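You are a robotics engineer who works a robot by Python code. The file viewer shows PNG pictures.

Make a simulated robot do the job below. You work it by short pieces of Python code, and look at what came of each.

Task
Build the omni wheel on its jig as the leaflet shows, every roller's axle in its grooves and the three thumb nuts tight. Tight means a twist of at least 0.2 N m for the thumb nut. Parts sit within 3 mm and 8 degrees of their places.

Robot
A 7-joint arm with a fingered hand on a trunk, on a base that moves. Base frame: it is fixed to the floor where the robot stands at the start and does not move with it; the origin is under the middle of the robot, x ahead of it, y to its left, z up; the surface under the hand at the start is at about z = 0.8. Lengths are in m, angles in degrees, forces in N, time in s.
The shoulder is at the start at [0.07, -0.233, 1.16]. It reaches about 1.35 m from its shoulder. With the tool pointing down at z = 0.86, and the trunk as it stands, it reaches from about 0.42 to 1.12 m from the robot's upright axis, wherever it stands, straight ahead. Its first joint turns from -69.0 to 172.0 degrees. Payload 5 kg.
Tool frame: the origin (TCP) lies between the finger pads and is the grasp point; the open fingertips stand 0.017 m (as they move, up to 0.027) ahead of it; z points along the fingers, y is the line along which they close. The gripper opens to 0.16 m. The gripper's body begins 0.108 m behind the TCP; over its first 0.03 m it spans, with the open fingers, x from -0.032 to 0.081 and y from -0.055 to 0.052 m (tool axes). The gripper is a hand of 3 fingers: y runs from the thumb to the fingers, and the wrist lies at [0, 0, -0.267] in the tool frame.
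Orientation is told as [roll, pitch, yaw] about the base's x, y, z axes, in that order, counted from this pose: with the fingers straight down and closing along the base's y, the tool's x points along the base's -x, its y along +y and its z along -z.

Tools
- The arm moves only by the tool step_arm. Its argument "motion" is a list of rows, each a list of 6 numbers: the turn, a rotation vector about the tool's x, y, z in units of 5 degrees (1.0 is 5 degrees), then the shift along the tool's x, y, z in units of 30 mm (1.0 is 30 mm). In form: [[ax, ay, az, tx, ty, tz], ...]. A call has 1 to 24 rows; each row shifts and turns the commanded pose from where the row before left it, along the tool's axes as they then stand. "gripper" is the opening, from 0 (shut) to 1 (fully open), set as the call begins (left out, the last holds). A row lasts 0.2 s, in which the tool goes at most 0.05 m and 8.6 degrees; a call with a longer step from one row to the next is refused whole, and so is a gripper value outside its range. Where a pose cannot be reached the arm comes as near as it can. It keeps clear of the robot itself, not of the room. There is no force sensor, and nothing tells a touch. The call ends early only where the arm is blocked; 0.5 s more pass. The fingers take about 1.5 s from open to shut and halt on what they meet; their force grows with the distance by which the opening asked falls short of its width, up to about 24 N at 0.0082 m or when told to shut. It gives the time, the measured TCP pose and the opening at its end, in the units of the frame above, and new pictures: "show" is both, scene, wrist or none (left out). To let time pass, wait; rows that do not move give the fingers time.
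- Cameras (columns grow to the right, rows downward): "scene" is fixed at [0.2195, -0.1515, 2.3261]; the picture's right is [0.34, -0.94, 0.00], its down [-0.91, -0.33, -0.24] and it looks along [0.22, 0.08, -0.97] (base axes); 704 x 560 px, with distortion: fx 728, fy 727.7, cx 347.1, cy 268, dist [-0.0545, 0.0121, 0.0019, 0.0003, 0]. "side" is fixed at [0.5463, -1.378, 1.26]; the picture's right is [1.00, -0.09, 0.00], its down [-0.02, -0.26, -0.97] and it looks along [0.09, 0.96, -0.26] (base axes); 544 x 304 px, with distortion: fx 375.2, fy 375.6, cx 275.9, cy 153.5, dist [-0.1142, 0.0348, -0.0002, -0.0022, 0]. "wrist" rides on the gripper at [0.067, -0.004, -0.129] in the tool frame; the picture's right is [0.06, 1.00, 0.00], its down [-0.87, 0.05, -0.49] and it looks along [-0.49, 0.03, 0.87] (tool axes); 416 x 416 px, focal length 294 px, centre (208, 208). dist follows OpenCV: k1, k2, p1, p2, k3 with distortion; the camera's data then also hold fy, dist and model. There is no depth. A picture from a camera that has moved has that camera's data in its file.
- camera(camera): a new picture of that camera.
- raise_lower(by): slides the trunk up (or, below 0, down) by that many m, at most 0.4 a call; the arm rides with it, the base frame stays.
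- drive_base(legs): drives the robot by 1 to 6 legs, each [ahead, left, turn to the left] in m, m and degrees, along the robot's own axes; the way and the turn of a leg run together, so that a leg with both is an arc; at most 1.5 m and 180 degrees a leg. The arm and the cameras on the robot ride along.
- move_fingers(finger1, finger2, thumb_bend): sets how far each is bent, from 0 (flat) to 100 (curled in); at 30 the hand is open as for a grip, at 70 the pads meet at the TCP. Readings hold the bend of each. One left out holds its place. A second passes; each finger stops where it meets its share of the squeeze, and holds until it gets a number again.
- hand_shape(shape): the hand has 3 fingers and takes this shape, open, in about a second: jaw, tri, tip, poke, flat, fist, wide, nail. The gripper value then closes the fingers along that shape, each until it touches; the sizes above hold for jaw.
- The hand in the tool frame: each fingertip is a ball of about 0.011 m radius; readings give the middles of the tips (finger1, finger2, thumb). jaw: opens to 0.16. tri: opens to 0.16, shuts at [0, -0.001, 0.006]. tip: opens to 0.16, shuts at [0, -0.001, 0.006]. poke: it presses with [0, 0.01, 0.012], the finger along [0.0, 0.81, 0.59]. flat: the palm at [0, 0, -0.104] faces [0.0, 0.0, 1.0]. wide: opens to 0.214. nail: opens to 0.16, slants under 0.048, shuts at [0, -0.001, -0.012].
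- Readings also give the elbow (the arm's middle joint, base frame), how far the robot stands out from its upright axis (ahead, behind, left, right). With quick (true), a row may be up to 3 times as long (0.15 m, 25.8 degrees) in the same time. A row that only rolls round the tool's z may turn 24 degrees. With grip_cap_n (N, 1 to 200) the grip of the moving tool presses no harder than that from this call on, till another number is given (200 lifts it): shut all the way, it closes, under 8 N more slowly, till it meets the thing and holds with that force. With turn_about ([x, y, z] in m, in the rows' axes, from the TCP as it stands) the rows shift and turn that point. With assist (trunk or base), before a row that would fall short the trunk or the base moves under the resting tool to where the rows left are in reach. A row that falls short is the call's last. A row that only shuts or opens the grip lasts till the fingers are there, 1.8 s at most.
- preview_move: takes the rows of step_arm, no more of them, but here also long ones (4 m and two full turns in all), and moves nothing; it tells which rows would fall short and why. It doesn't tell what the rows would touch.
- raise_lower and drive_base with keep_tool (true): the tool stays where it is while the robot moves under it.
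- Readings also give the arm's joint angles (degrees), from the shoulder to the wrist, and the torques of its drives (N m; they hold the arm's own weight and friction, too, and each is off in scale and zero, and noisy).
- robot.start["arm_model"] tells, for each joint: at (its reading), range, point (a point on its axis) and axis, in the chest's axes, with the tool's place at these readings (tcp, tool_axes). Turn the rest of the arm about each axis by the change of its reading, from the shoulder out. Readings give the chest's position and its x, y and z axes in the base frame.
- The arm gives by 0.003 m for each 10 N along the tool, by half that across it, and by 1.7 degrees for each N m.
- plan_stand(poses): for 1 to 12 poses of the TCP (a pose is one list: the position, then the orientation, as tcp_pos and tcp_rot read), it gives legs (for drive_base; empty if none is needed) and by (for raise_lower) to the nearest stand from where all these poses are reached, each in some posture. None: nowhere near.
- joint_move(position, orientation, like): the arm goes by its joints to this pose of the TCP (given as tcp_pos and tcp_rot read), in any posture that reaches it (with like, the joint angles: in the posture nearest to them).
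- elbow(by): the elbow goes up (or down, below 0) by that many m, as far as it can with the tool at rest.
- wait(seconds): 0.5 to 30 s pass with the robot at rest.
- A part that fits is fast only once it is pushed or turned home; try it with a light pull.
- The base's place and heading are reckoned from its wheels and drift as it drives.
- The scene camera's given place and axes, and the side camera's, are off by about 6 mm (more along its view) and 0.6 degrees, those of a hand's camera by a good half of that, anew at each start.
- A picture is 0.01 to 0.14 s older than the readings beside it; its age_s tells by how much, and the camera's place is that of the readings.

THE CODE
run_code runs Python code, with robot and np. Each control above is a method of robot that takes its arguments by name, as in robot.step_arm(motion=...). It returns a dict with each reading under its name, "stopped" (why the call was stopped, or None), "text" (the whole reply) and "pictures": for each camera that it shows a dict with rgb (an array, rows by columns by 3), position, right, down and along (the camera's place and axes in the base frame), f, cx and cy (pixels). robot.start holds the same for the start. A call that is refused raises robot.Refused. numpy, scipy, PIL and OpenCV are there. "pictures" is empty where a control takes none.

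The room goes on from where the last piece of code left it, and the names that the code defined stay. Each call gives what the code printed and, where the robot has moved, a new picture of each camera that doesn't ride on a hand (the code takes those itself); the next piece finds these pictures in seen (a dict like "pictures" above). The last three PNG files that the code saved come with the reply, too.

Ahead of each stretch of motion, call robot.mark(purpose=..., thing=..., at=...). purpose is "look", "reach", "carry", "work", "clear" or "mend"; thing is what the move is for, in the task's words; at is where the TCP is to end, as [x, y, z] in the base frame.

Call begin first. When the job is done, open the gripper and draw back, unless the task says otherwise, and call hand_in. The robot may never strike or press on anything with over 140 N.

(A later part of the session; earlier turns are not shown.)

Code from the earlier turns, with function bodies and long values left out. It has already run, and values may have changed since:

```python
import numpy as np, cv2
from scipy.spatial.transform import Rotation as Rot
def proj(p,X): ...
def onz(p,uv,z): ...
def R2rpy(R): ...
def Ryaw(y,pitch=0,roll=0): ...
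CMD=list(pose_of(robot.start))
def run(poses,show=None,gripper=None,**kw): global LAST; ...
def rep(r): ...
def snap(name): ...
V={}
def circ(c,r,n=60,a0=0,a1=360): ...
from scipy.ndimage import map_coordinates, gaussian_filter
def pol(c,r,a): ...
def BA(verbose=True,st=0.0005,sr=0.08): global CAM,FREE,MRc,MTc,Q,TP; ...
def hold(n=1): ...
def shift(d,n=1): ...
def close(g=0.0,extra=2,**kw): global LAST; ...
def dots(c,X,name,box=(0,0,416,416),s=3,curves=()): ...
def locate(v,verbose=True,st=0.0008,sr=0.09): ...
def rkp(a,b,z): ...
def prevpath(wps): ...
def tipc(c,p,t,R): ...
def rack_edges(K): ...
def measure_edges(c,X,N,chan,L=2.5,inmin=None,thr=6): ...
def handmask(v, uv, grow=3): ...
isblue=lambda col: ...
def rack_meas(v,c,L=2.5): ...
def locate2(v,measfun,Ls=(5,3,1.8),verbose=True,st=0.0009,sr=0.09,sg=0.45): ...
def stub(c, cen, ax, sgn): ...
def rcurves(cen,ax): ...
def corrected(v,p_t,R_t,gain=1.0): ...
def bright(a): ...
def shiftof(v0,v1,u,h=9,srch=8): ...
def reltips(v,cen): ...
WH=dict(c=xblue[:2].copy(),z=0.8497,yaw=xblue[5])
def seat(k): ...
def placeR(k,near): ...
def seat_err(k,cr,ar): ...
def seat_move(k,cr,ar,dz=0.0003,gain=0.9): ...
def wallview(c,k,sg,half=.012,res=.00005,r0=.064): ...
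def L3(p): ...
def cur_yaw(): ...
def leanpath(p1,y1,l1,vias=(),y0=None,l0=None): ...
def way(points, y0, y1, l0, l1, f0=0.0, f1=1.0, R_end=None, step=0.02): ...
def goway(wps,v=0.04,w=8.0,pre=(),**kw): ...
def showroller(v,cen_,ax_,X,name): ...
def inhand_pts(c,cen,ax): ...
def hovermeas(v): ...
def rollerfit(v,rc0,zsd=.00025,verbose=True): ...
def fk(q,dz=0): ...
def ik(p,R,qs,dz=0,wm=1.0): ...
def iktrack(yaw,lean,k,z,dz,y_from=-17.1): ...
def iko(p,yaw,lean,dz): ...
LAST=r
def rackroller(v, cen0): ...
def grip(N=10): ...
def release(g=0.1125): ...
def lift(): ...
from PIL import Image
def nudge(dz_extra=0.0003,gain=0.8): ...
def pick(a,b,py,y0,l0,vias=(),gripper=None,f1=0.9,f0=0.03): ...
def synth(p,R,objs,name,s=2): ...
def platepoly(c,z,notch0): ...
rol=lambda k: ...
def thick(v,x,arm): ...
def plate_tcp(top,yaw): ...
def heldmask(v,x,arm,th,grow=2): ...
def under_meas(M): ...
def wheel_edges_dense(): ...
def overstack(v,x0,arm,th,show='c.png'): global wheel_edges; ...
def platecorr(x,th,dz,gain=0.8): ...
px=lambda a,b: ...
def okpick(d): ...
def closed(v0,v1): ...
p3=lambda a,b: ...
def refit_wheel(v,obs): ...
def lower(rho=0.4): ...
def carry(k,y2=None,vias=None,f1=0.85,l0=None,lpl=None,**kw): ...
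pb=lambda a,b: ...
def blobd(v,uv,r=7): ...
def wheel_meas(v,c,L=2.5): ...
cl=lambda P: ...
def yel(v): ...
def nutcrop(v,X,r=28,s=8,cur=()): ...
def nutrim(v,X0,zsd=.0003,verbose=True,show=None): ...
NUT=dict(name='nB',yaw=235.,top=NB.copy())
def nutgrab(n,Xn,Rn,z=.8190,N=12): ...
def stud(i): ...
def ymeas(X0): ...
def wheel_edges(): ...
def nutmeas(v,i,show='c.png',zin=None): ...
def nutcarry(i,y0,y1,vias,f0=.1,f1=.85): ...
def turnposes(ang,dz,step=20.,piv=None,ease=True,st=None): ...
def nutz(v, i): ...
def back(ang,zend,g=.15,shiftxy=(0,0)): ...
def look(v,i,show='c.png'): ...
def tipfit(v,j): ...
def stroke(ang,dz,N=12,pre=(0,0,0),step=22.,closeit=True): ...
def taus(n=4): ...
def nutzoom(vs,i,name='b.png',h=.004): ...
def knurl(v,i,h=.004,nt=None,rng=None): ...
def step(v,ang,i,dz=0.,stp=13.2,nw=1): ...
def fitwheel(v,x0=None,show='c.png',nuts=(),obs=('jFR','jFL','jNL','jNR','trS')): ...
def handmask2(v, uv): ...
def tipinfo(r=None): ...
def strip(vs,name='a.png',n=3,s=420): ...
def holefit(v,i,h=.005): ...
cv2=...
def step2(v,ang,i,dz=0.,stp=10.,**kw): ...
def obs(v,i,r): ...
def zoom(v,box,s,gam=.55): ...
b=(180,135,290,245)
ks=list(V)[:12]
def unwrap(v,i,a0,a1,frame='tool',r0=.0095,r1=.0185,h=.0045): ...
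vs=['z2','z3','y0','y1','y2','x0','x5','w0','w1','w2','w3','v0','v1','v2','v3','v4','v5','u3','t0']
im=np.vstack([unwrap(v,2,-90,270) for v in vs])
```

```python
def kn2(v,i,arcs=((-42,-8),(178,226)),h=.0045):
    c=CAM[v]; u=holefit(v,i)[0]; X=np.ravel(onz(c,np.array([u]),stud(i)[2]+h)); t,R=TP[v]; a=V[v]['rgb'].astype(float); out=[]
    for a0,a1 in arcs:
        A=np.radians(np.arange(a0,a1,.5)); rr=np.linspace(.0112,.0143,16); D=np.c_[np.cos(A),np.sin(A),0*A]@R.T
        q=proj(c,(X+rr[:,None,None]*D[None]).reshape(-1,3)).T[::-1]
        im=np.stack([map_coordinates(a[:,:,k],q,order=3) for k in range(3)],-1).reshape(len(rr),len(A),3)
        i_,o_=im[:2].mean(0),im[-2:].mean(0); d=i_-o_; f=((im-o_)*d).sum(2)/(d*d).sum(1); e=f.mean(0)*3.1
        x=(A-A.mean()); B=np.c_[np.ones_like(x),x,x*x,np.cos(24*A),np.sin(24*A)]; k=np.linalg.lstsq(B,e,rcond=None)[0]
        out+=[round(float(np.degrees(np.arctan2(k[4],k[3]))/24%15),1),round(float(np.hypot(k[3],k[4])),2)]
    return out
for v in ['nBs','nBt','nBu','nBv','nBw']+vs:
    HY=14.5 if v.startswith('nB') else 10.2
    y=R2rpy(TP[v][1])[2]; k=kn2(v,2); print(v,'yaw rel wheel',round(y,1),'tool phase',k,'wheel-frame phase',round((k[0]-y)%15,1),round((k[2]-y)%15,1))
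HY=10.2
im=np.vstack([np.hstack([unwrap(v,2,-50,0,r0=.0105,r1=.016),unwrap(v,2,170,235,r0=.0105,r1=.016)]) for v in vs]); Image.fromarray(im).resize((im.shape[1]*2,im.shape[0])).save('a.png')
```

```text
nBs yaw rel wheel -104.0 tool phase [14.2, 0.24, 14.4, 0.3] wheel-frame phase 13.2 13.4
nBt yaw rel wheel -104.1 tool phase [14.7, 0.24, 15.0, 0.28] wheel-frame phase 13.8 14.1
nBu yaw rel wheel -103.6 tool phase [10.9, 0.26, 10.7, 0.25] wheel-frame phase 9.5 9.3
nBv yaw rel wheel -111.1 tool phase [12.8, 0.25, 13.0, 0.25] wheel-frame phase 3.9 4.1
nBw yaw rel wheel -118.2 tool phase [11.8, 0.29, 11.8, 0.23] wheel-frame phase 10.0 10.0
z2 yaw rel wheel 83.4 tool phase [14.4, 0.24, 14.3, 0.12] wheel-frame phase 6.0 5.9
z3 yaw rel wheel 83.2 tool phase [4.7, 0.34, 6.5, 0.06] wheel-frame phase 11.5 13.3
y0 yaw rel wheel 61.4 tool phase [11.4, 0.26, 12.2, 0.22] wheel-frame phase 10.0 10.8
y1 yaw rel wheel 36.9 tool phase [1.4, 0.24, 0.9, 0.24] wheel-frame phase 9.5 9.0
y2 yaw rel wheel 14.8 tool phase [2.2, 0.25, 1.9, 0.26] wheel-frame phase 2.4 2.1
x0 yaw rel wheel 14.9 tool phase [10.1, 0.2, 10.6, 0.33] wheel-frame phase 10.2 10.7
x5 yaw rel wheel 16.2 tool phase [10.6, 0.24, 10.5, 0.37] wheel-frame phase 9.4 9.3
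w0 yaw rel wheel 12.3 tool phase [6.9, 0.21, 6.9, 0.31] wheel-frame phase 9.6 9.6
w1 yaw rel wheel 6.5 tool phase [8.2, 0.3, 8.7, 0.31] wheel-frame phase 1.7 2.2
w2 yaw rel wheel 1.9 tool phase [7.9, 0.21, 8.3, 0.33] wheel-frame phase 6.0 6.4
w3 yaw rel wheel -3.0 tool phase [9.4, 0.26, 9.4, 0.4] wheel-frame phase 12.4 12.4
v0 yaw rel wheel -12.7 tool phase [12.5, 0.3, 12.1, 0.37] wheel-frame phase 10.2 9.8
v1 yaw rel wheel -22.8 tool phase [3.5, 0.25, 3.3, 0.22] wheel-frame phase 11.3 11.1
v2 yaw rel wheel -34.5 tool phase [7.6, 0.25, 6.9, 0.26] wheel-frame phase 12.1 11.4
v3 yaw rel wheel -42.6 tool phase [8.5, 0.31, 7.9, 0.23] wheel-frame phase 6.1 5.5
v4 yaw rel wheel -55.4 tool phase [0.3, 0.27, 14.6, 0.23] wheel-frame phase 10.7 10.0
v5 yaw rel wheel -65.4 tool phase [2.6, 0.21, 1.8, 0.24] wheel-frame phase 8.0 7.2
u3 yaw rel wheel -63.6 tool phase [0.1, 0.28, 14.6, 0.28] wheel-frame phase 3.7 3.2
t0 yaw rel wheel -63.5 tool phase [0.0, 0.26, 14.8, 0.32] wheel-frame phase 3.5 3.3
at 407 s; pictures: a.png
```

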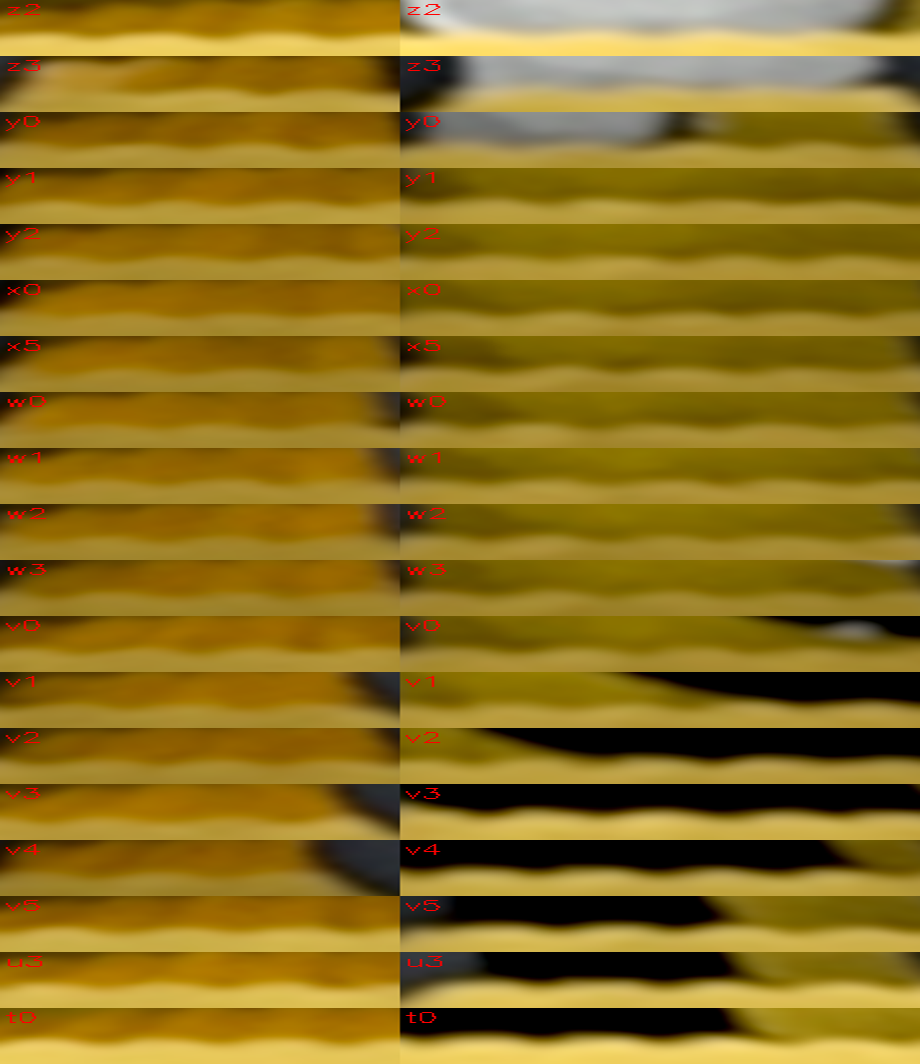

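```python
for v in ['nBj','nBl','nBn','nBp','nBs','nBt','t0']:
    locate(v,False); print(v,((TP[v][0]-V[v]['cmd'][0])*1000).round(1))
def wheelnow(v,i):
    # the wheel against the jig, then the nut's axis in the base frame
    locate(v,False); x=fitwheel(v,show=None,nuts=[stud(j) for j in NUTS_ON]); return x
NUTS_ON=[2]
x=wheelnow('t3',2); t,R=TP['t3']; u=holefit('t3',2)[0]; Xn=np.ravel(onz(CAM['t3'],np.array([u]),x[2]+.015)); print(Xn,R.T@(Xn-t)*1000,stud(2))
```

```text
nBj [ 0.5  1.4 -1.3]
nBl [ 0.6  0.3 -0.9]
nBn [ 0.8  2.5 -0.1]
nBp [0.9 1.  0.1]
nBs [1.1 1.2 1.2]
nBt [0.3 1.  3.2]
t0 [-0.3  1.6  0.1]
t3 wheel [ 0.5527 -0.0427  0.882   0.2542 -0.1065 41.0007] n 103 med px 0.2
[ 0.543  -0.0704  0.897 ] [-0.188   4.3596  4.3692] [ 0.5431 -0.0704  0.8937]
at 407 s; pictures: none, as the robot has not moved
```

```python
WH['yaw']=41.0; HY=11.0
def backto(y1,Xn,zend,g=.18,ax=(-.0002,.0025,0),err=(.0008,.0012),zmid=0.):
    ax=np.array(ax); R1=Ryaw(y1); p1=np.r_[Xn[:2]-np.array(err),zend]-R1@ax
    pw=turnposes(y1-NUT['yaw'],0,22.,piv=ax); d=p1-pw[-1][0]; n=len(pw); E=Rot.from_matrix(R1@pw[-1][1].T).as_rotvec()*0
    pw=[(p+np.r_[d[:2]*min(1,(j+1)/3),d[2]*min(1,(j+1)/2)+zmid*min(1,(j+1)/2,(n-1-j)/2)],R) for j,(p,R) in enumerate(pw)]
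    robot.mark(purpose='work',thing='thumb nut',at=L3(p1))
    r=run(([] if LAST['grip_width']>.022 else hold(1))+pw,gripper=g,quick=True); NUT['yaw']=y1; NUT['ax']=ax; return r
def obs(v,i,r):
    snap(v); locate(v,False); t0,R0=TP[v]; locate2(v,ymeas(stud(i)+[0,0,.006]),verbose=False); t,R=TP[v]
    rot=Rot.from_matrix(R@R0.T).as_rotvec(degrees=True); u,rr,s=holefit(v,i); y=R2rpy(R)[2]; k=kn2(v,i)
    ph=np.degrees(np.angle(np.exp(1j*np.radians(24*k[0]))+np.exp(1j*np.radians(24*k[2]))))/24
    e=R.T@(np.ravel(onz(CAM[v],np.array([u]),stud(i)[2]+.0042))-t)*1000; T=np.array(tipinfo(r))
    print(v,'t',r['time_s'],'yaw',round(NUT['yaw'],1),'tau',r['joint torques'][4:],'phase',round((ph-y)%15,1),'(%.1f)'%((k[0]-k[2]+7.5)%15-7.5),'z',t[2].round(4),'dz',round((r['tcp_pos'][2]-CMD[0][2])*1000,1),'wh',(-rot).round(1),'w',r['grip_width'],'y',T[:,1],'z',T[:,2],'nut',e.round(1),'spot',s[1].round(2))
r=backto(255,Xn,.9028); rep(r); obs('s0',2,r)
r=close(0.,extra=2,grip_cap_n=4); obs('s1',2,r)
r=robot.wait(seconds=1.); obs('s2',2,r)
strip(['s0','s1','s2'])
```

```text
t 411.4 tcp [0.5403, -0.0682, 0.9029] [-0.2, -0.1, -105.1] err mm [0.5 2.6 0.1] w 0.0289 bend [63.0, 63.0, 63.0]
  tips [[0.0145, 0.0256, 0.0068], [-0.0153, 0.0255, 0.0059], [0.0, -0.0266, 0.0056]]
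  q [105.2, 20.3, -129.9, 126.6, -53.9, -7.6, -156.2] tau [30.74, 0.14, 10.3, 4.32, 0.13, 0.08, 0.0]
s0 t 411.4 yaw 255 tau [0.13, 0.08, 0.0] phase 12.5 (3.1) z 0.904 dz 0.1 wh [0. 0. 0.] w 0.0289 y [ 25.6  25.5 -26.6] z [6.8 5.9 5.6] nut [-0.7  5.3  6.1] spot -2.38
s1 t 414.7 yaw 255 tau [0.13, 0.64, 0.02] phase 13.0 (3.2) z 0.904 dz 0.1 wh [-0. -0.  0.] w 0.0131 y [ 19.2  20.3 -17.8] z [7.8 6.3 4.5] nut [-0.7  4.9  6.1] spot -2.42
s2 t 415.7 yaw 255 tau [0.32, 0.68, -0.04] phase 13.2 (2.9) z 0.904 dz 0.1 wh [ 0. -0.  0.] w 0.0131 y [ 19.2  20.3 -17.8] z [7.8 6.3 4.5] nut [-0.8  4.9  6.1] spot -2.44
at 416 s; pictures: scene, side, a.png
```

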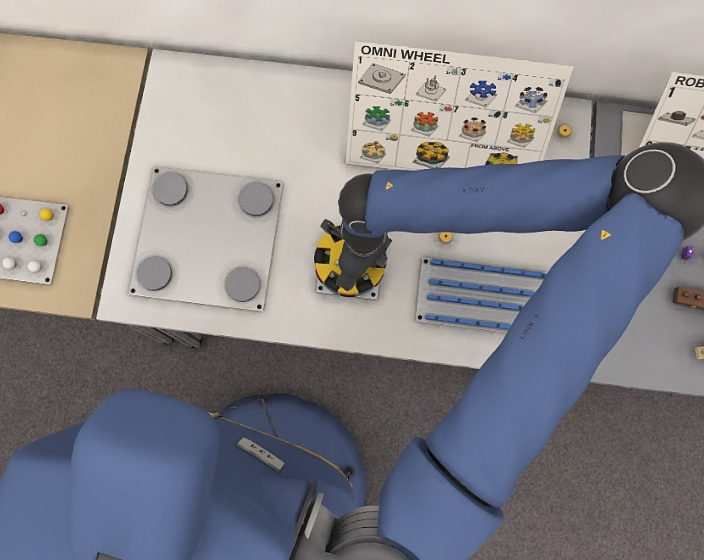

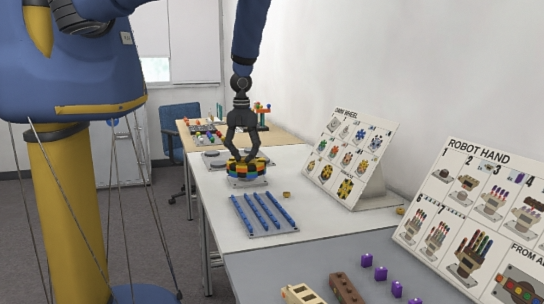

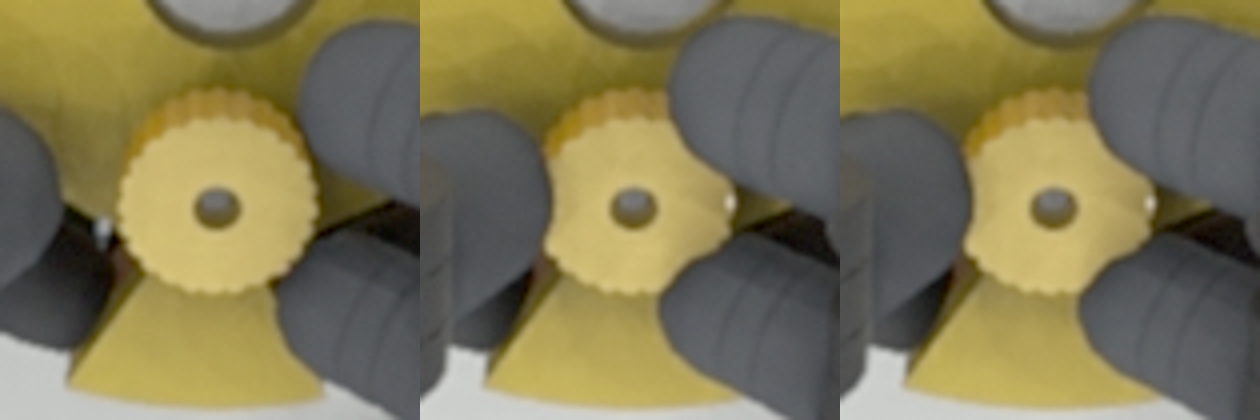

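```python
for v in ('s0','s2'):
    locate(v,True); print(TP[v][0],R2rpy(TP[v][1])); c,X=locate2(v,ymeas(stud(2)+[0,0,.006])); print(TP[v][0],R2rpy(TP[v][1]),holefit(v,2),kn2(v,2))
cc=dict(c); cc['rgb']=bright(c['rgb']); dots(cc,X,'c.png',(0,0,416,416),2.6,curves=[circ(stud(2)+[0,0,.004],.013)]+[circ(stud(j),.003) for j in range(2)])
```

```text
s0 n 0 maxres 0.0 tcp [ 0.5396 -0.0685  0.9026] [  -0.13   -0.09 -105.13] vs cmd [-0.24  2.26 -0.16]
[ 0.5396 -0.0685  0.9026] [  -0.1349   -0.0852 -105.1347]
s0 edges 63 med px 0.16 tcp [ 0.5404 -0.0687  0.904 ] vs cmd [0.58 2.05 1.17] sd [0.09 0.08 0.11] rot [-0.03 -0.12 -0.25]
[ 0.5404 -0.0687  0.904 ] [  -0.128    -0.1006 -105.1706] (array([223.1762, 191.9424]), np.float64(5.6823089823673385), array([-0.3987, -2.3774])) [13.9, 0.25, 10.8, 0.26]
s2 n 0 maxres 0.0 tcp [ 0.54   -0.0686  0.9026] [   0.04   -0.08 -105.2 ] vs cmd [ 0.16  2.21 -0.16]
[ 0.54   -0.0686  0.9026] [   0.0442   -0.0804 -105.1987]
s2 edges 64 med px 0.15 tcp [ 0.5407 -0.0688  0.904 ] vs cmd [0.86 2.   1.18] sd [0.09 0.08 0.1 ] rot [-0.06 -0.29 -0.31]
[ 0.5407 -0.0688  0.904 ] [   0.0441   -0.0865 -105.2346] (array([222.4456, 191.961 ]), np.float64(5.753163327917872), array([-0.1381, -2.4418])) [14.4, 0.24, 11.5, 0.27]
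at 416 s; pictures: c.png
```

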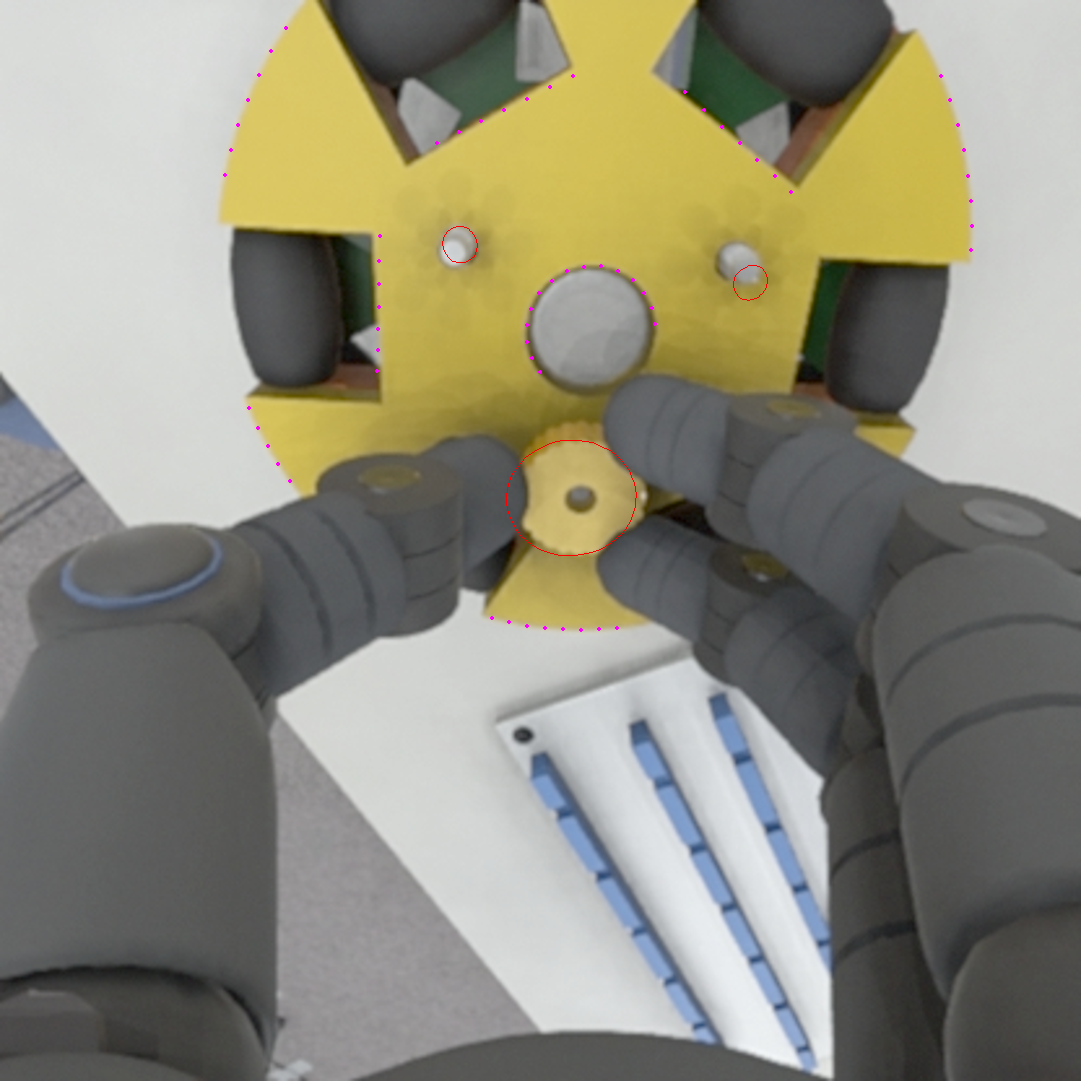

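```python
def wfit(v,yaws=(40.5,42.7,45.)):
    locate(v,False); best=None
    for y in yaws:
        with contextlib.redirect_stdout(io.StringIO()) as f: x=fitwheel(v,np.r_[WH['c'],WH['z'],0,0,y],show=None,nuts=[stud(j) for j in NUTS_ON])
        s=f.getvalue().split(); n=int(s[s.index('n')+1]); m=float(s[-1]); sc_=n/(m+.15)
        if best is None or sc_>best[0]: best=(sc_,x,n,m)
    return best[1]
import contextlib, io
OB={}
def obs(v,i,r,new=True):
    global HY
    if new: snap(v)
    x=wfit(v); WH['yaw']=x[5]; HY=x[5]-30; t,R=TP[v]; u,rr,s=holefit(v,i); y=R2rpy(R)[2]; k=kn2(v,i)
    ph=np.degrees(np.angle(np.exp(1j*np.radians(24*k[0]))+np.exp(1j*np.radians(24*k[2]))))/24
    Xs=Rot.from_euler('zxy',[x[5],x[3],x[4]],degrees=True).apply(pol([0,0,.0152],.03,120*i-30))+x[:3]
    Xn=np.ravel(onz(CAM[v],np.array([u]),Xs[2])); e=R.T@(Xn-t)*1000; T=np.array(tipinfo(r)); OB[v]=dict(x=x,Xn=Xn,e=e,ph=(ph-y+x[5])%15,tips=T,tau=r['joint torques'])
    print(v,'t',r['time_s'],'yaw',round(NUT['yaw'],1),'tau',r['joint torques'][4:],'phase',round((ph-y+x[5])%15,1),'(%.1f)'%((k[0]-k[2]+7.5)%15-7.5),'dz',round((r['tcp_pos'][2]-CMD[0][2])*1000,1),'wheel',x[3:].round(1),'\n    bend',r['bend'],'y',T[:,1],'z',T[:,2],'nut',e.round(1),'off stud',(R.T@(Xn-Xs)*1000)[:2].round(1))
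obs('s0',2,LAST,False); obs('s2',2,LAST,False)
robot.mark(purpose='work',thing='thumb nut',at=L3(CMD[0]-[0,0,.0016]))
r=robot.move_fingers(finger1=67.5,finger2=68.5,thumb_bend=68.); LAST=r; obs('s3',2,r)
r=run(shift([0,0,-.0016]),grip_cap_n=24); obs('s4',2,r)
r=robot.move_fingers(finger1=68.,finger2=69.5,thumb_bend=68.8); LAST=r; obs('s5',2,r)
r=robot.wait(seconds=.7); LAST=r; obs('s6',2,r)
strip(['s3','s4','s5','s6'],n=4)
```

```text
s0 t 414.7 yaw 255 tau [0.13, 0.64, 0.02] phase 12.9 (-0.9) dz 0.1 wheel [ 0.2  0.  45.3] 
    bend [66.0, 65.0, 67.0] y [ 19.2  20.3 -17.8] z [7.8 6.3 4.5] nut [-0.7  5.8  6. ] off stud [ 0.5 -0.1]
s2 t 414.7 yaw 255 tau [0.13, 0.64, 0.02] phase 13.5 (-0.7) dz 0.1 wheel [ 0.2 -0.  45.3] 
    bend [66.0, 65.0, 67.0] y [ 19.2  20.3 -17.8] z [7.8 6.3 4.5] nut [-0.8  5.3  6. ] off stud [ 0.5 -0.2]
s3 t 416.7 yaw 255 tau [0.15, 0.13, 0.01] phase 13.7 (-1.1) dz 1.1 wheel [ 0.1 -0.1 45.2] 
    bend [65.0, 65.0, 69.0] y [ 19.7  20.3 -16.1] z [7.1 6.9 5.3] nut [-0.7  5.6  6.5] off stud [ 0.6 -0.3]
s4 t 417.3 yaw 255 tau [0.54, 0.36, 0.05] phase 13.0 (-2.2) dz 1.8 wheel [ 0.1 -0.1 42.7] 
    bend [66.0, 69.0, 66.0] y [ 19.1  13.4 -16.8] z [6.2 6.8 3.6] nut [0.7 3.9 6. ] off stud [ 0.8 -0.2]
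s5 t 419.8 yaw 255 tau [0.38, 0.06, 0.04] phase 13.3 (-1.1) dz 1.1 wheel [ 0.2 -0.  41.4] 
    bend [69.0, 69.0, 68.0] y [ 13.6  12.4 -16.1] z [5.6 4.5 4.1] nut [0.3 3.5 5.4] off stud [ 0.7 -0.1]
s6 t 420.5 yaw 255 tau [0.44, 0.17, -0.03] phase 13.8 (-0.6) dz 1.9 wheel [ 0.3 -0.1 41.8] 
    bend [67.0, 68.0, 68.0] y [ 15.2  13.2 -16.7] z [8.2 7.4 6.2] nut [0.5 3.6 6.3] off stud [ 0.8 -0.3]
at 421 s; pictures: scene, side, a.png
```

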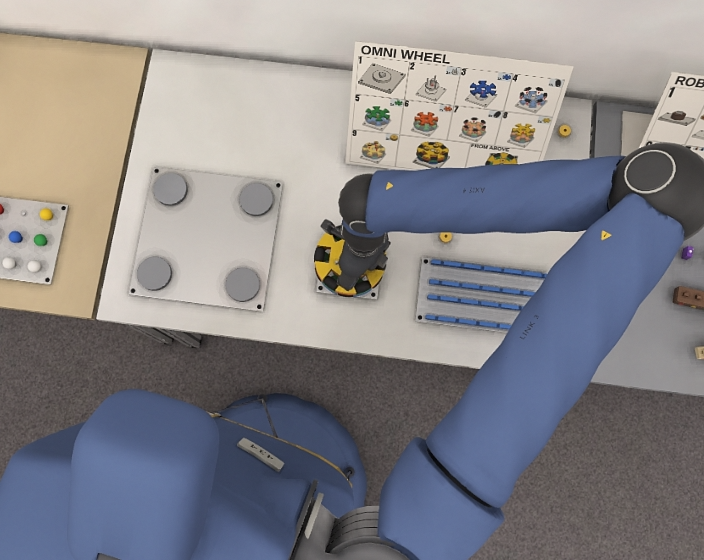

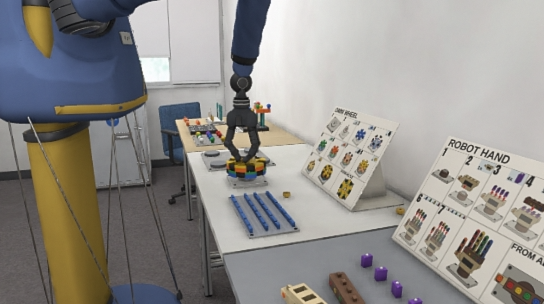

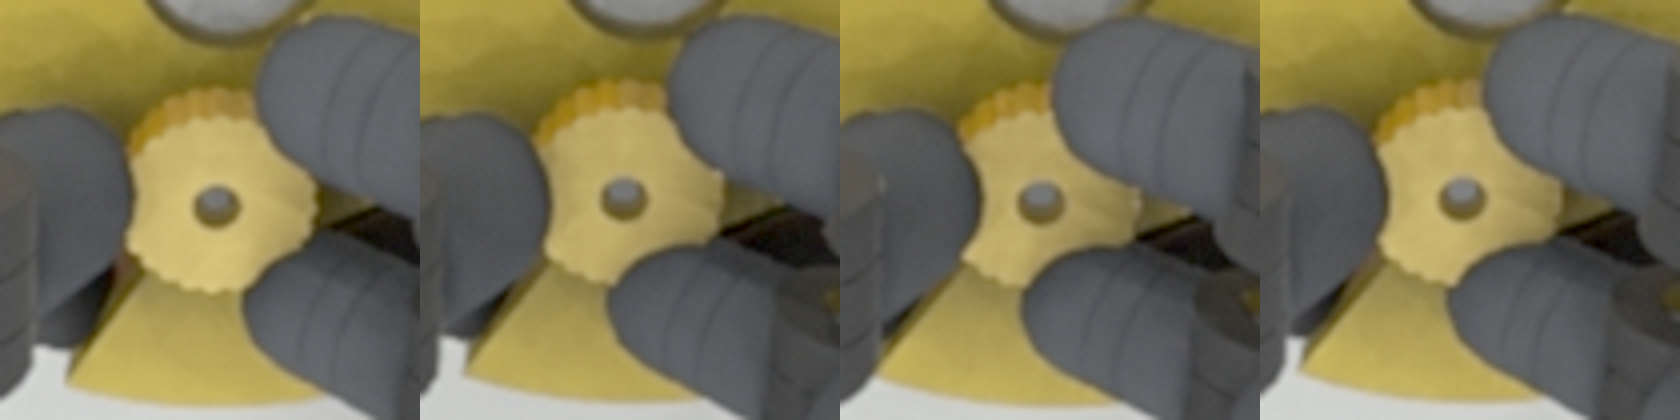

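```python
for k in range(8):
    r=robot.wait(seconds=.5); T=np.array(tipinfo(r)); print(r['time_s'],r['grip_width'],r['bend'],T[:,1],T[:,2],r['tcp_pos'],r['joint torques'][4:],r['shape'])
LAST=r; obs('s7',2,r); print(r['text'])
```

```text
421.2 0.0194 [68.0, 69.0, 68.0] [ 14.9  12.4 -15.7] [7.2 7.2 4.4] [0.5407, -0.0688, 0.9016] [0.39, 0.24, 0.09] fingers
421.8 0.0205 [68.0, 69.0, 68.0] [ 15.   11.7 -16.9] [5.4 6.1 4.2] [0.5403, -0.069, 0.9015] [0.67, 0.34, -0.13] fingers
422.4 0.018 [68.0, 69.0, 68.0] [ 14.6  13.2 -15.9] [6.4 6.5 4.9] [0.5408, -0.0684, 0.9017] [0.12, 0.37, 0.15] fingers
422.9 0.0215 [67.0, 69.0, 67.0] [ 15.1  12.  -16.7] [7.  7.3 5.3] [0.5388, -0.0693, 0.9028] [0.71, -0.19, -0.03] fingers
423.4 0.0192 [68.0, 68.0, 68.0] [ 14.4  15.  -16.4] [5.5 6.1 4.9] [0.54, -0.0689, 0.9025] [0.18, 0.05, 0.03] fingers
423.9 0.0204 [68.0, 69.0, 68.0] [ 14.6  13.4 -17.1] [6.6 8.1 4.9] [0.5396, -0.0698, 0.9028] [0.57, 0.01, -0.08] fingers
424.5 0.0201 [67.0, 69.0, 69.0] [ 15.9  14.5 -16.1] [5.9 3.6 4.6] [0.5392, -0.0688, 0.9013] [0.57, -0.46, -0.08] fingers
425.1 0.0217 [67.0, 69.0, 67.0] [ 16.3  12.1 -17.3] [6.6 7.9 4.6] [0.54, -0.0693, 0.9034] [0.67, -0.17, -0.08] fingers
s7 t 425.1 yaw 255 tau [0.67, -0.17, -0.08] phase 11.4 (-0.5) dz 2.2 wheel [ 0.3 -0.  41. ] 
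    bend [67.0, 69.0, 67.0] y [ 16.3  12.1 -17.3] z [6.6 7.9 4.6] nut [0.8 3.6 6.7] off stud [ 0.7 -0.1]
time_s: 425.1
tcp_pos: [0.54, -0.0693, 0.9034]
tcp_rot: [-0.1, -0.1, -105.2]
grip_width: 0.0217
shape: fingers
bend: [67.0, 69.0, 67.0]
fingertips: [[0.0153, 0.0163, 0.0066], [-0.0142, 0.0121, 0.0079], [-0.0009, -0.0173, 0.0046]]
joint angles: [105.2, 20.3, -129.9, 126.6, -54.0, -7.5, -156.1]
joint torques: [29.23, -1.2, 10.65, 3.52, 0.67, -0.17, -0.08]
elbow: [0.5951, -0.4028, 1.5195]
trunk travel left (down, up): [-0.795, 0.145]
robot x, y, heading: [0.0003, 0.0025, -0.1]
stands out: [0.673, 0.28, 0.28, 0.498]
chest position: [0.0049, -0.0047, 1.4034]
chest axes: [[1.0, -0.0001, -0.0039], [0.0001, 1.0, 0.0031], [0.0039, -0.0031, 1.0]]
at 425 s; pictures: scene, side
```

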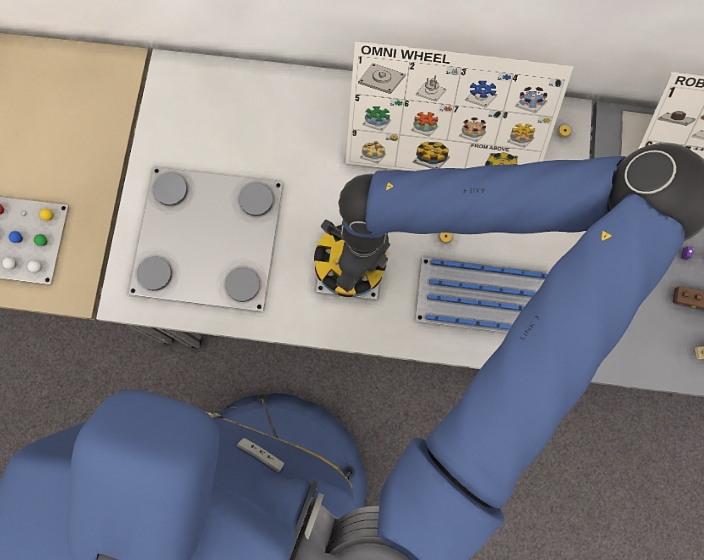

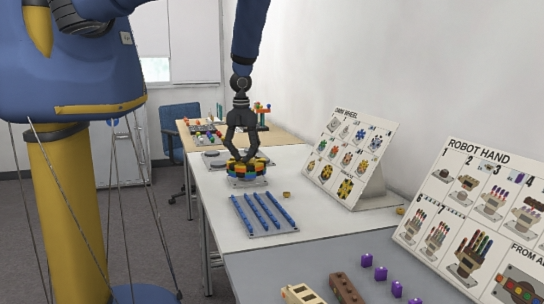

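```python
r=run(shift(CMD[1]@np.array([-.0007,0,0])+[0,0,-.0006]),grip_cap_n=12)
r=robot.move_fingers(finger1=71.5,finger2=72.5,thumb_bend=70.8); LAST=r; obs('q0',2,r)
for k in range(3):
    r=robot.wait(seconds=.5); T=np.array(tipinfo(r)); print(r['time_s'],r['grip_width'],r['bend'],T[:,1],T[:,2],r['tcp_pos'],r['joint torques'][4:])
LAST=r; obs('q1',2,r); strip(['s7','q0','q1'])
```

```text
q0 t 428.0 yaw 255 tau [0.97, -0.89, -0.13] phase 6.4 (-7.2) dz 2.8 wheel [ 0.3  0.1 40.9] 
    bend [67.0, 74.0, 70.0] y [ 14.9   1.6 -13.8] z [7.2 1.3 5.6] nut [1.7 5.  6. ] off stud [0.7 0. ]
428.7 0.0186 [67.0, 74.0, 70.0] [ 16.9   0.2 -13.5] [ 7.  -0.5  4.7] [0.538, -0.0708, 0.9029] [0.47, -0.67, 0.01]
429.2 0.0194 [66.0, 74.0, 70.0] [ 18.4   0.1 -13.5] [7.2 1.2 4.7] [0.5377, -0.0709, 0.9032] [0.45, -0.99, -0.12]
429.9 0.0209 [66.0, 74.0, 70.0] [ 19.6   0.1 -14.1] [6.5 1.2 4.8] [0.5379, -0.071, 0.9032] [1.16, -2.51, 0.1]
q1 t 429.9 yaw 255 tau [1.16, -2.51, 0.1] phase 6.1 (0.8) dz 2.6 wheel [ 0.2 -0.  42.9] 
    bend [66.0, 74.0, 70.0] y [ 19.6   0.1 -14.1] z [6.5 1.2 4.8] nut [1.6 6.  5.7] off stud [0.6 0.9]
at 430 s; pictures: scene, side, a.png
```

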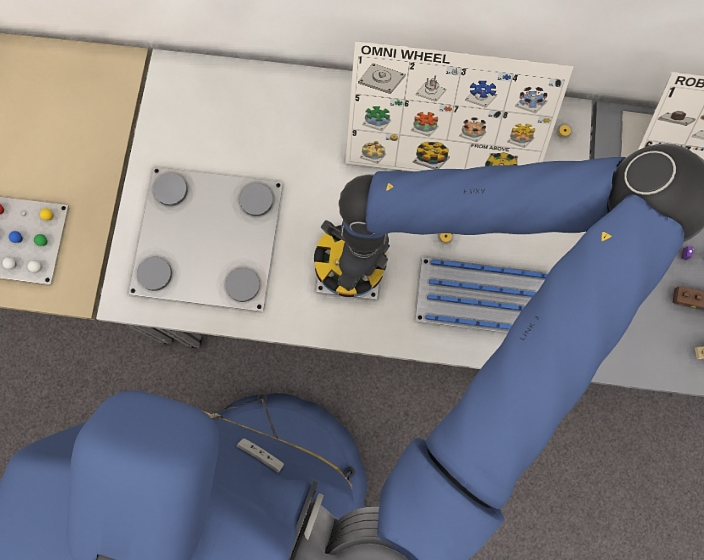

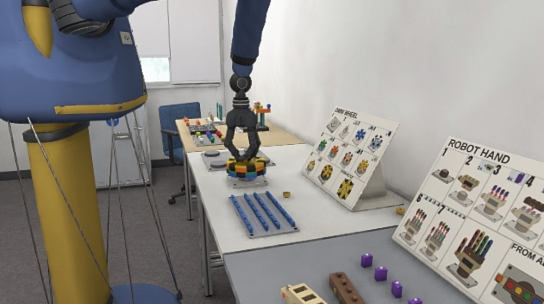

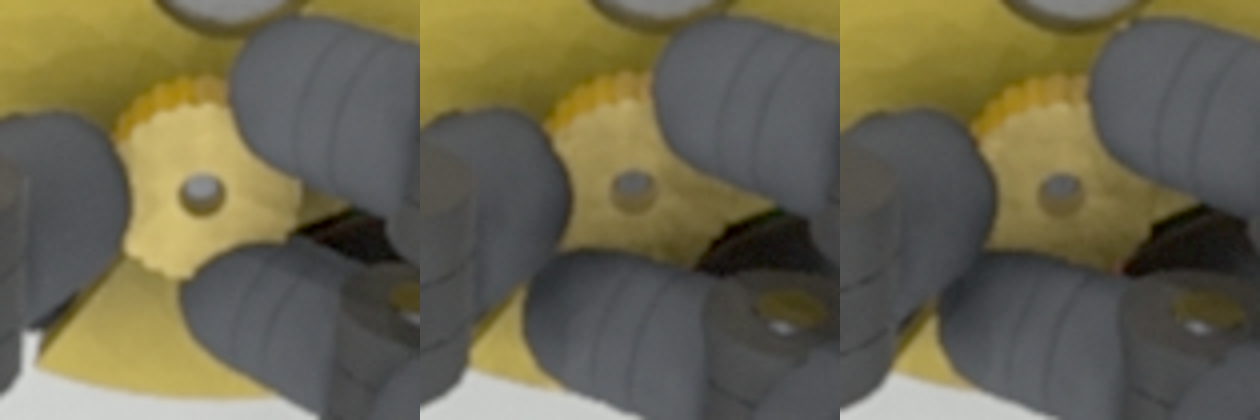

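```python
NUT['ax']=np.array([.0012,.004,0])
for k in range(4):
    r=run(turnposes(-10,0,10,ease=False)); NUT['yaw']-=10; v='p%d'%k; obs(v,2,r)
    if np.hypot(*OB[v]['x'][3:5])>1.8 or OB[v]['tips'][0,1]<7: break
strip(['p%d'%j for j in range(k+1)],n=4)
```

```text
p0 t 431.0 yaw 245 tau [0.55, -0.58, -0.01] phase 13.3 (5.9) dz 2.4 wheel [ 0.2 -0.1 43. ] 
    bend [67.0, 74.0, 70.0] y [ 18.4   0.1 -12.2] z [5.6 1.2 5.2] nut [1.6 6.3 5.6] off stud [0.6 0.6]
p1 t 432.6 yaw 235 tau [0.52, -1.23, 0.07] phase 1.5 (-6.4) dz 2.0 wheel [ 0.1 -0.1 43.3] 
    bend [66.0, 74.0, 70.0] y [ 19.    0.1 -13.9] z [5.  1.2 4.9] nut [1.9 6.3 5.8] off stud [0.7 0.5]
p2 t 433.4 yaw 225 tau [0.15, -0.8, -0.05] phase 2.0 (6.6) dz 1.9 wheel [ 0.5 -0.6 43.4] 
    bend [67.0, 74.0, 70.0] y [ 16.7   0.1 -12.8] z [3.6 1.2 4.4] nut [1.7 6.  6.4] off stud [0.8 0.5]
p3 t 434.1 yaw 215 tau [-0.33, -0.72, -0.06] phase 13.2 (4.2) dz 2.5 wheel [ 0.4 -0.4 43.3] 
    bend [68.0, 74.0, 69.0] y [ 16.7   0.1 -12.8] z [2.8 1.2 4.4] nut [2.1 5.9 5.2] off stud [1.1 0.5]
at 434 s; pictures: scene, side, a.png
```

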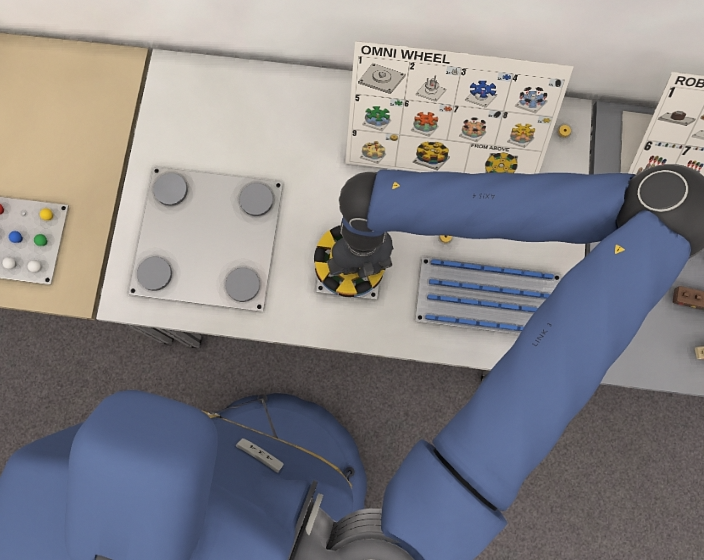

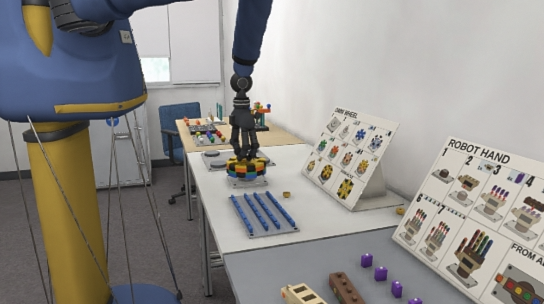

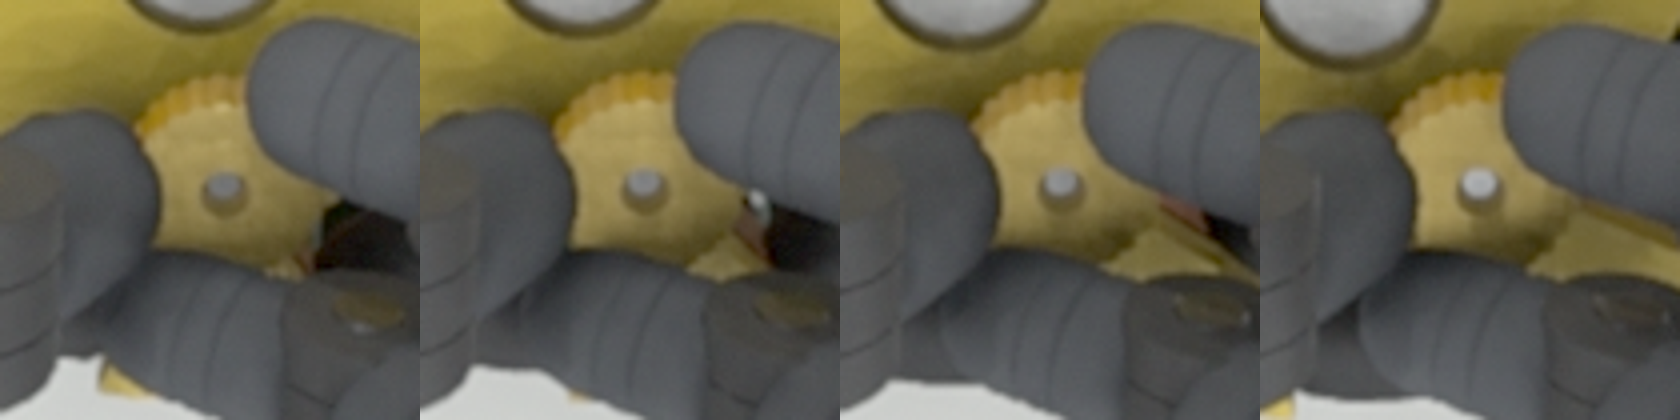

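```python
for v in ['s6','s7','q0','q1','p0','p1','p2','p3']:
    x=OB[v]['x']; HY=x[5]-30; k=kn2(v,2,arcs=((-38,2),)); y=R2rpy(TP[v][1])[2]; print(v,round(y,1),'tool phase',k,'wheel',round((k[0]-y+x[5])%15,1),'spot',holefit(v,2)[2].round(2))
im=np.vstack([unwrap(v,2,-60,20,r0=.0105,r1=.018) for v in ['s6','s7','q0','q1','p0','p1','p2','p3']]); Image.fromarray(im).resize((im.shape[1]*3,im.shape[0]*2)).save('a.png')
Image.fromarray(bright(V['p3']['rgb'])).resize((1040,1040),Image.BICUBIC).save('b.png')
```

```text
s6 -105.2 tool phase [1.6, 0.26] wheel 13.7 spot [-0.17 -2.53]
s7 -105.2 tool phase [14.5, 0.29] wheel 10.7 spot [-0.43 -2.5 ]
q0 -105.1 tool phase [6.3, 0.32] wheel 2.3 spot [-0.38 -2.67]
q1 -105.2 tool phase [8.0, 0.28] wheel 6.2 spot [-0.53 -2.66]
p0 -114.9 tool phase [8.4, 0.32] wheel 1.2 spot [-0.18 -2.52]
p1 -125.0 tool phase [9.8, 0.25] wheel 13.0 spot [-0.25 -2.65]
p2 -135.1 tool phase [6.6, 0.24] wheel 5.1 spot [-0.37 -2.52]
p3 -145.0 tool phase [6.4, 0.25] wheel 14.7 spot [-0.54 -2.64]
at 434 s; pictures: a.png, b.png
```

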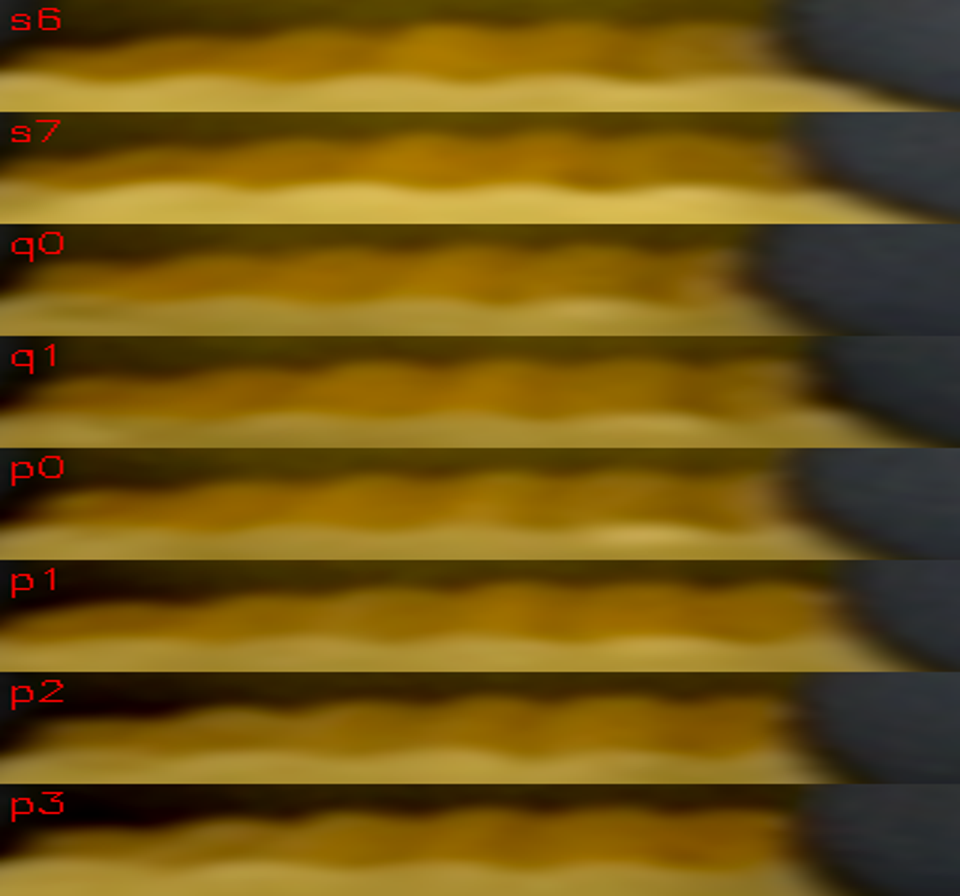

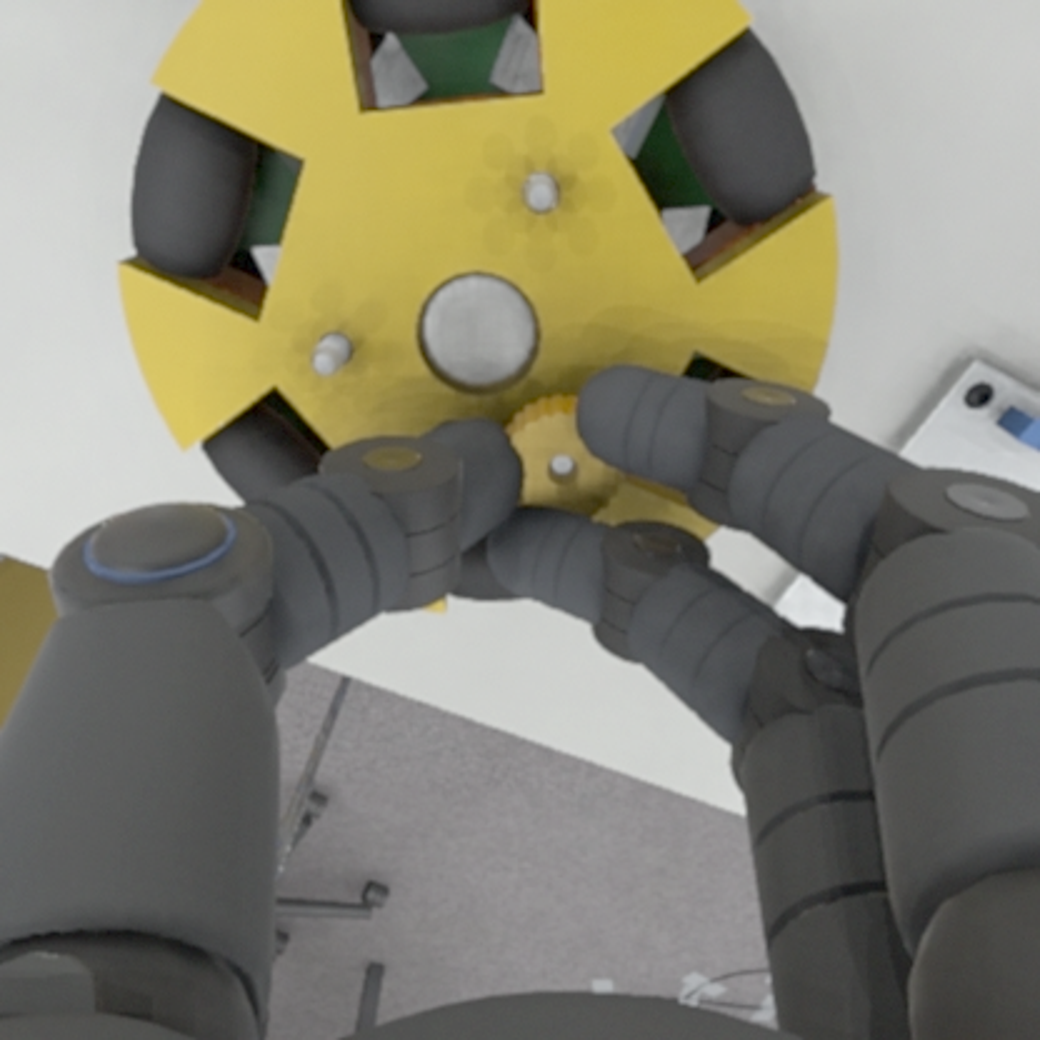

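```python
robot.mark(purpose='mend',thing='thumb nut',at=L3(CMD[0]))
d=CMD[1]@np.array([.0012,.0012,0])+[0,0,.0012]
r=run(hold(1)+shift(d),gripper=.18,grip_cap_n=8); obs('o0',2,r); print(kn2(v:='o0',2))
e=OB['o0']['e']; d=CMD[1]@np.array([e[0]+.2,e[1]-3.0,0])*1e-3*.9; print(d)
NUT['ax']=np.array([-.0002,.003,0]); robot.mark(purpose='work',thing='thumb nut',at=L3(CMD[0]+d))
r=run(shift(d)+[(CMD[0]+d,CMD[1].copy())],gripper=0.); r=run(hold(2)); obs('o1',2,r); print(kn2('o1',2)); strip(['o0','o1'],n=2,s=600)
```

```text
o0 t 436.1 yaw 215 tau [-0.08, -0.36, 0.02] phase 7.2 (0.1) dz -0.5 wheel [ 0.3 -0.2 43.4] 
    bend [62.0, 64.0, 63.0] y [ 26.6  24.1 -25.5] z [6.3 6.2 4.4] nut [1.1 4.2 5. ] off stud [1.  0.3]
[13.9, 0.25, 13.8, 0.2]
[ 0.0016 -0.0002 -0.    ]
o1 t 438.0 yaw 215 tau [0.08, -0.34, 0.06] phase 10.0 (-0.3) dz 0.0 wheel [ 0.1 -0.2 44.1] 
    bend [68.0, 69.0, 68.0] y [ 13.6  13.2 -14.8] z [5.7 7.5 4. ] nut [0.4 3.9 5.2] off stud [1.  0.3]
[0.8, 0.25, 1.1, 0.14]
at 438 s; pictures: scene, side, a.png
```

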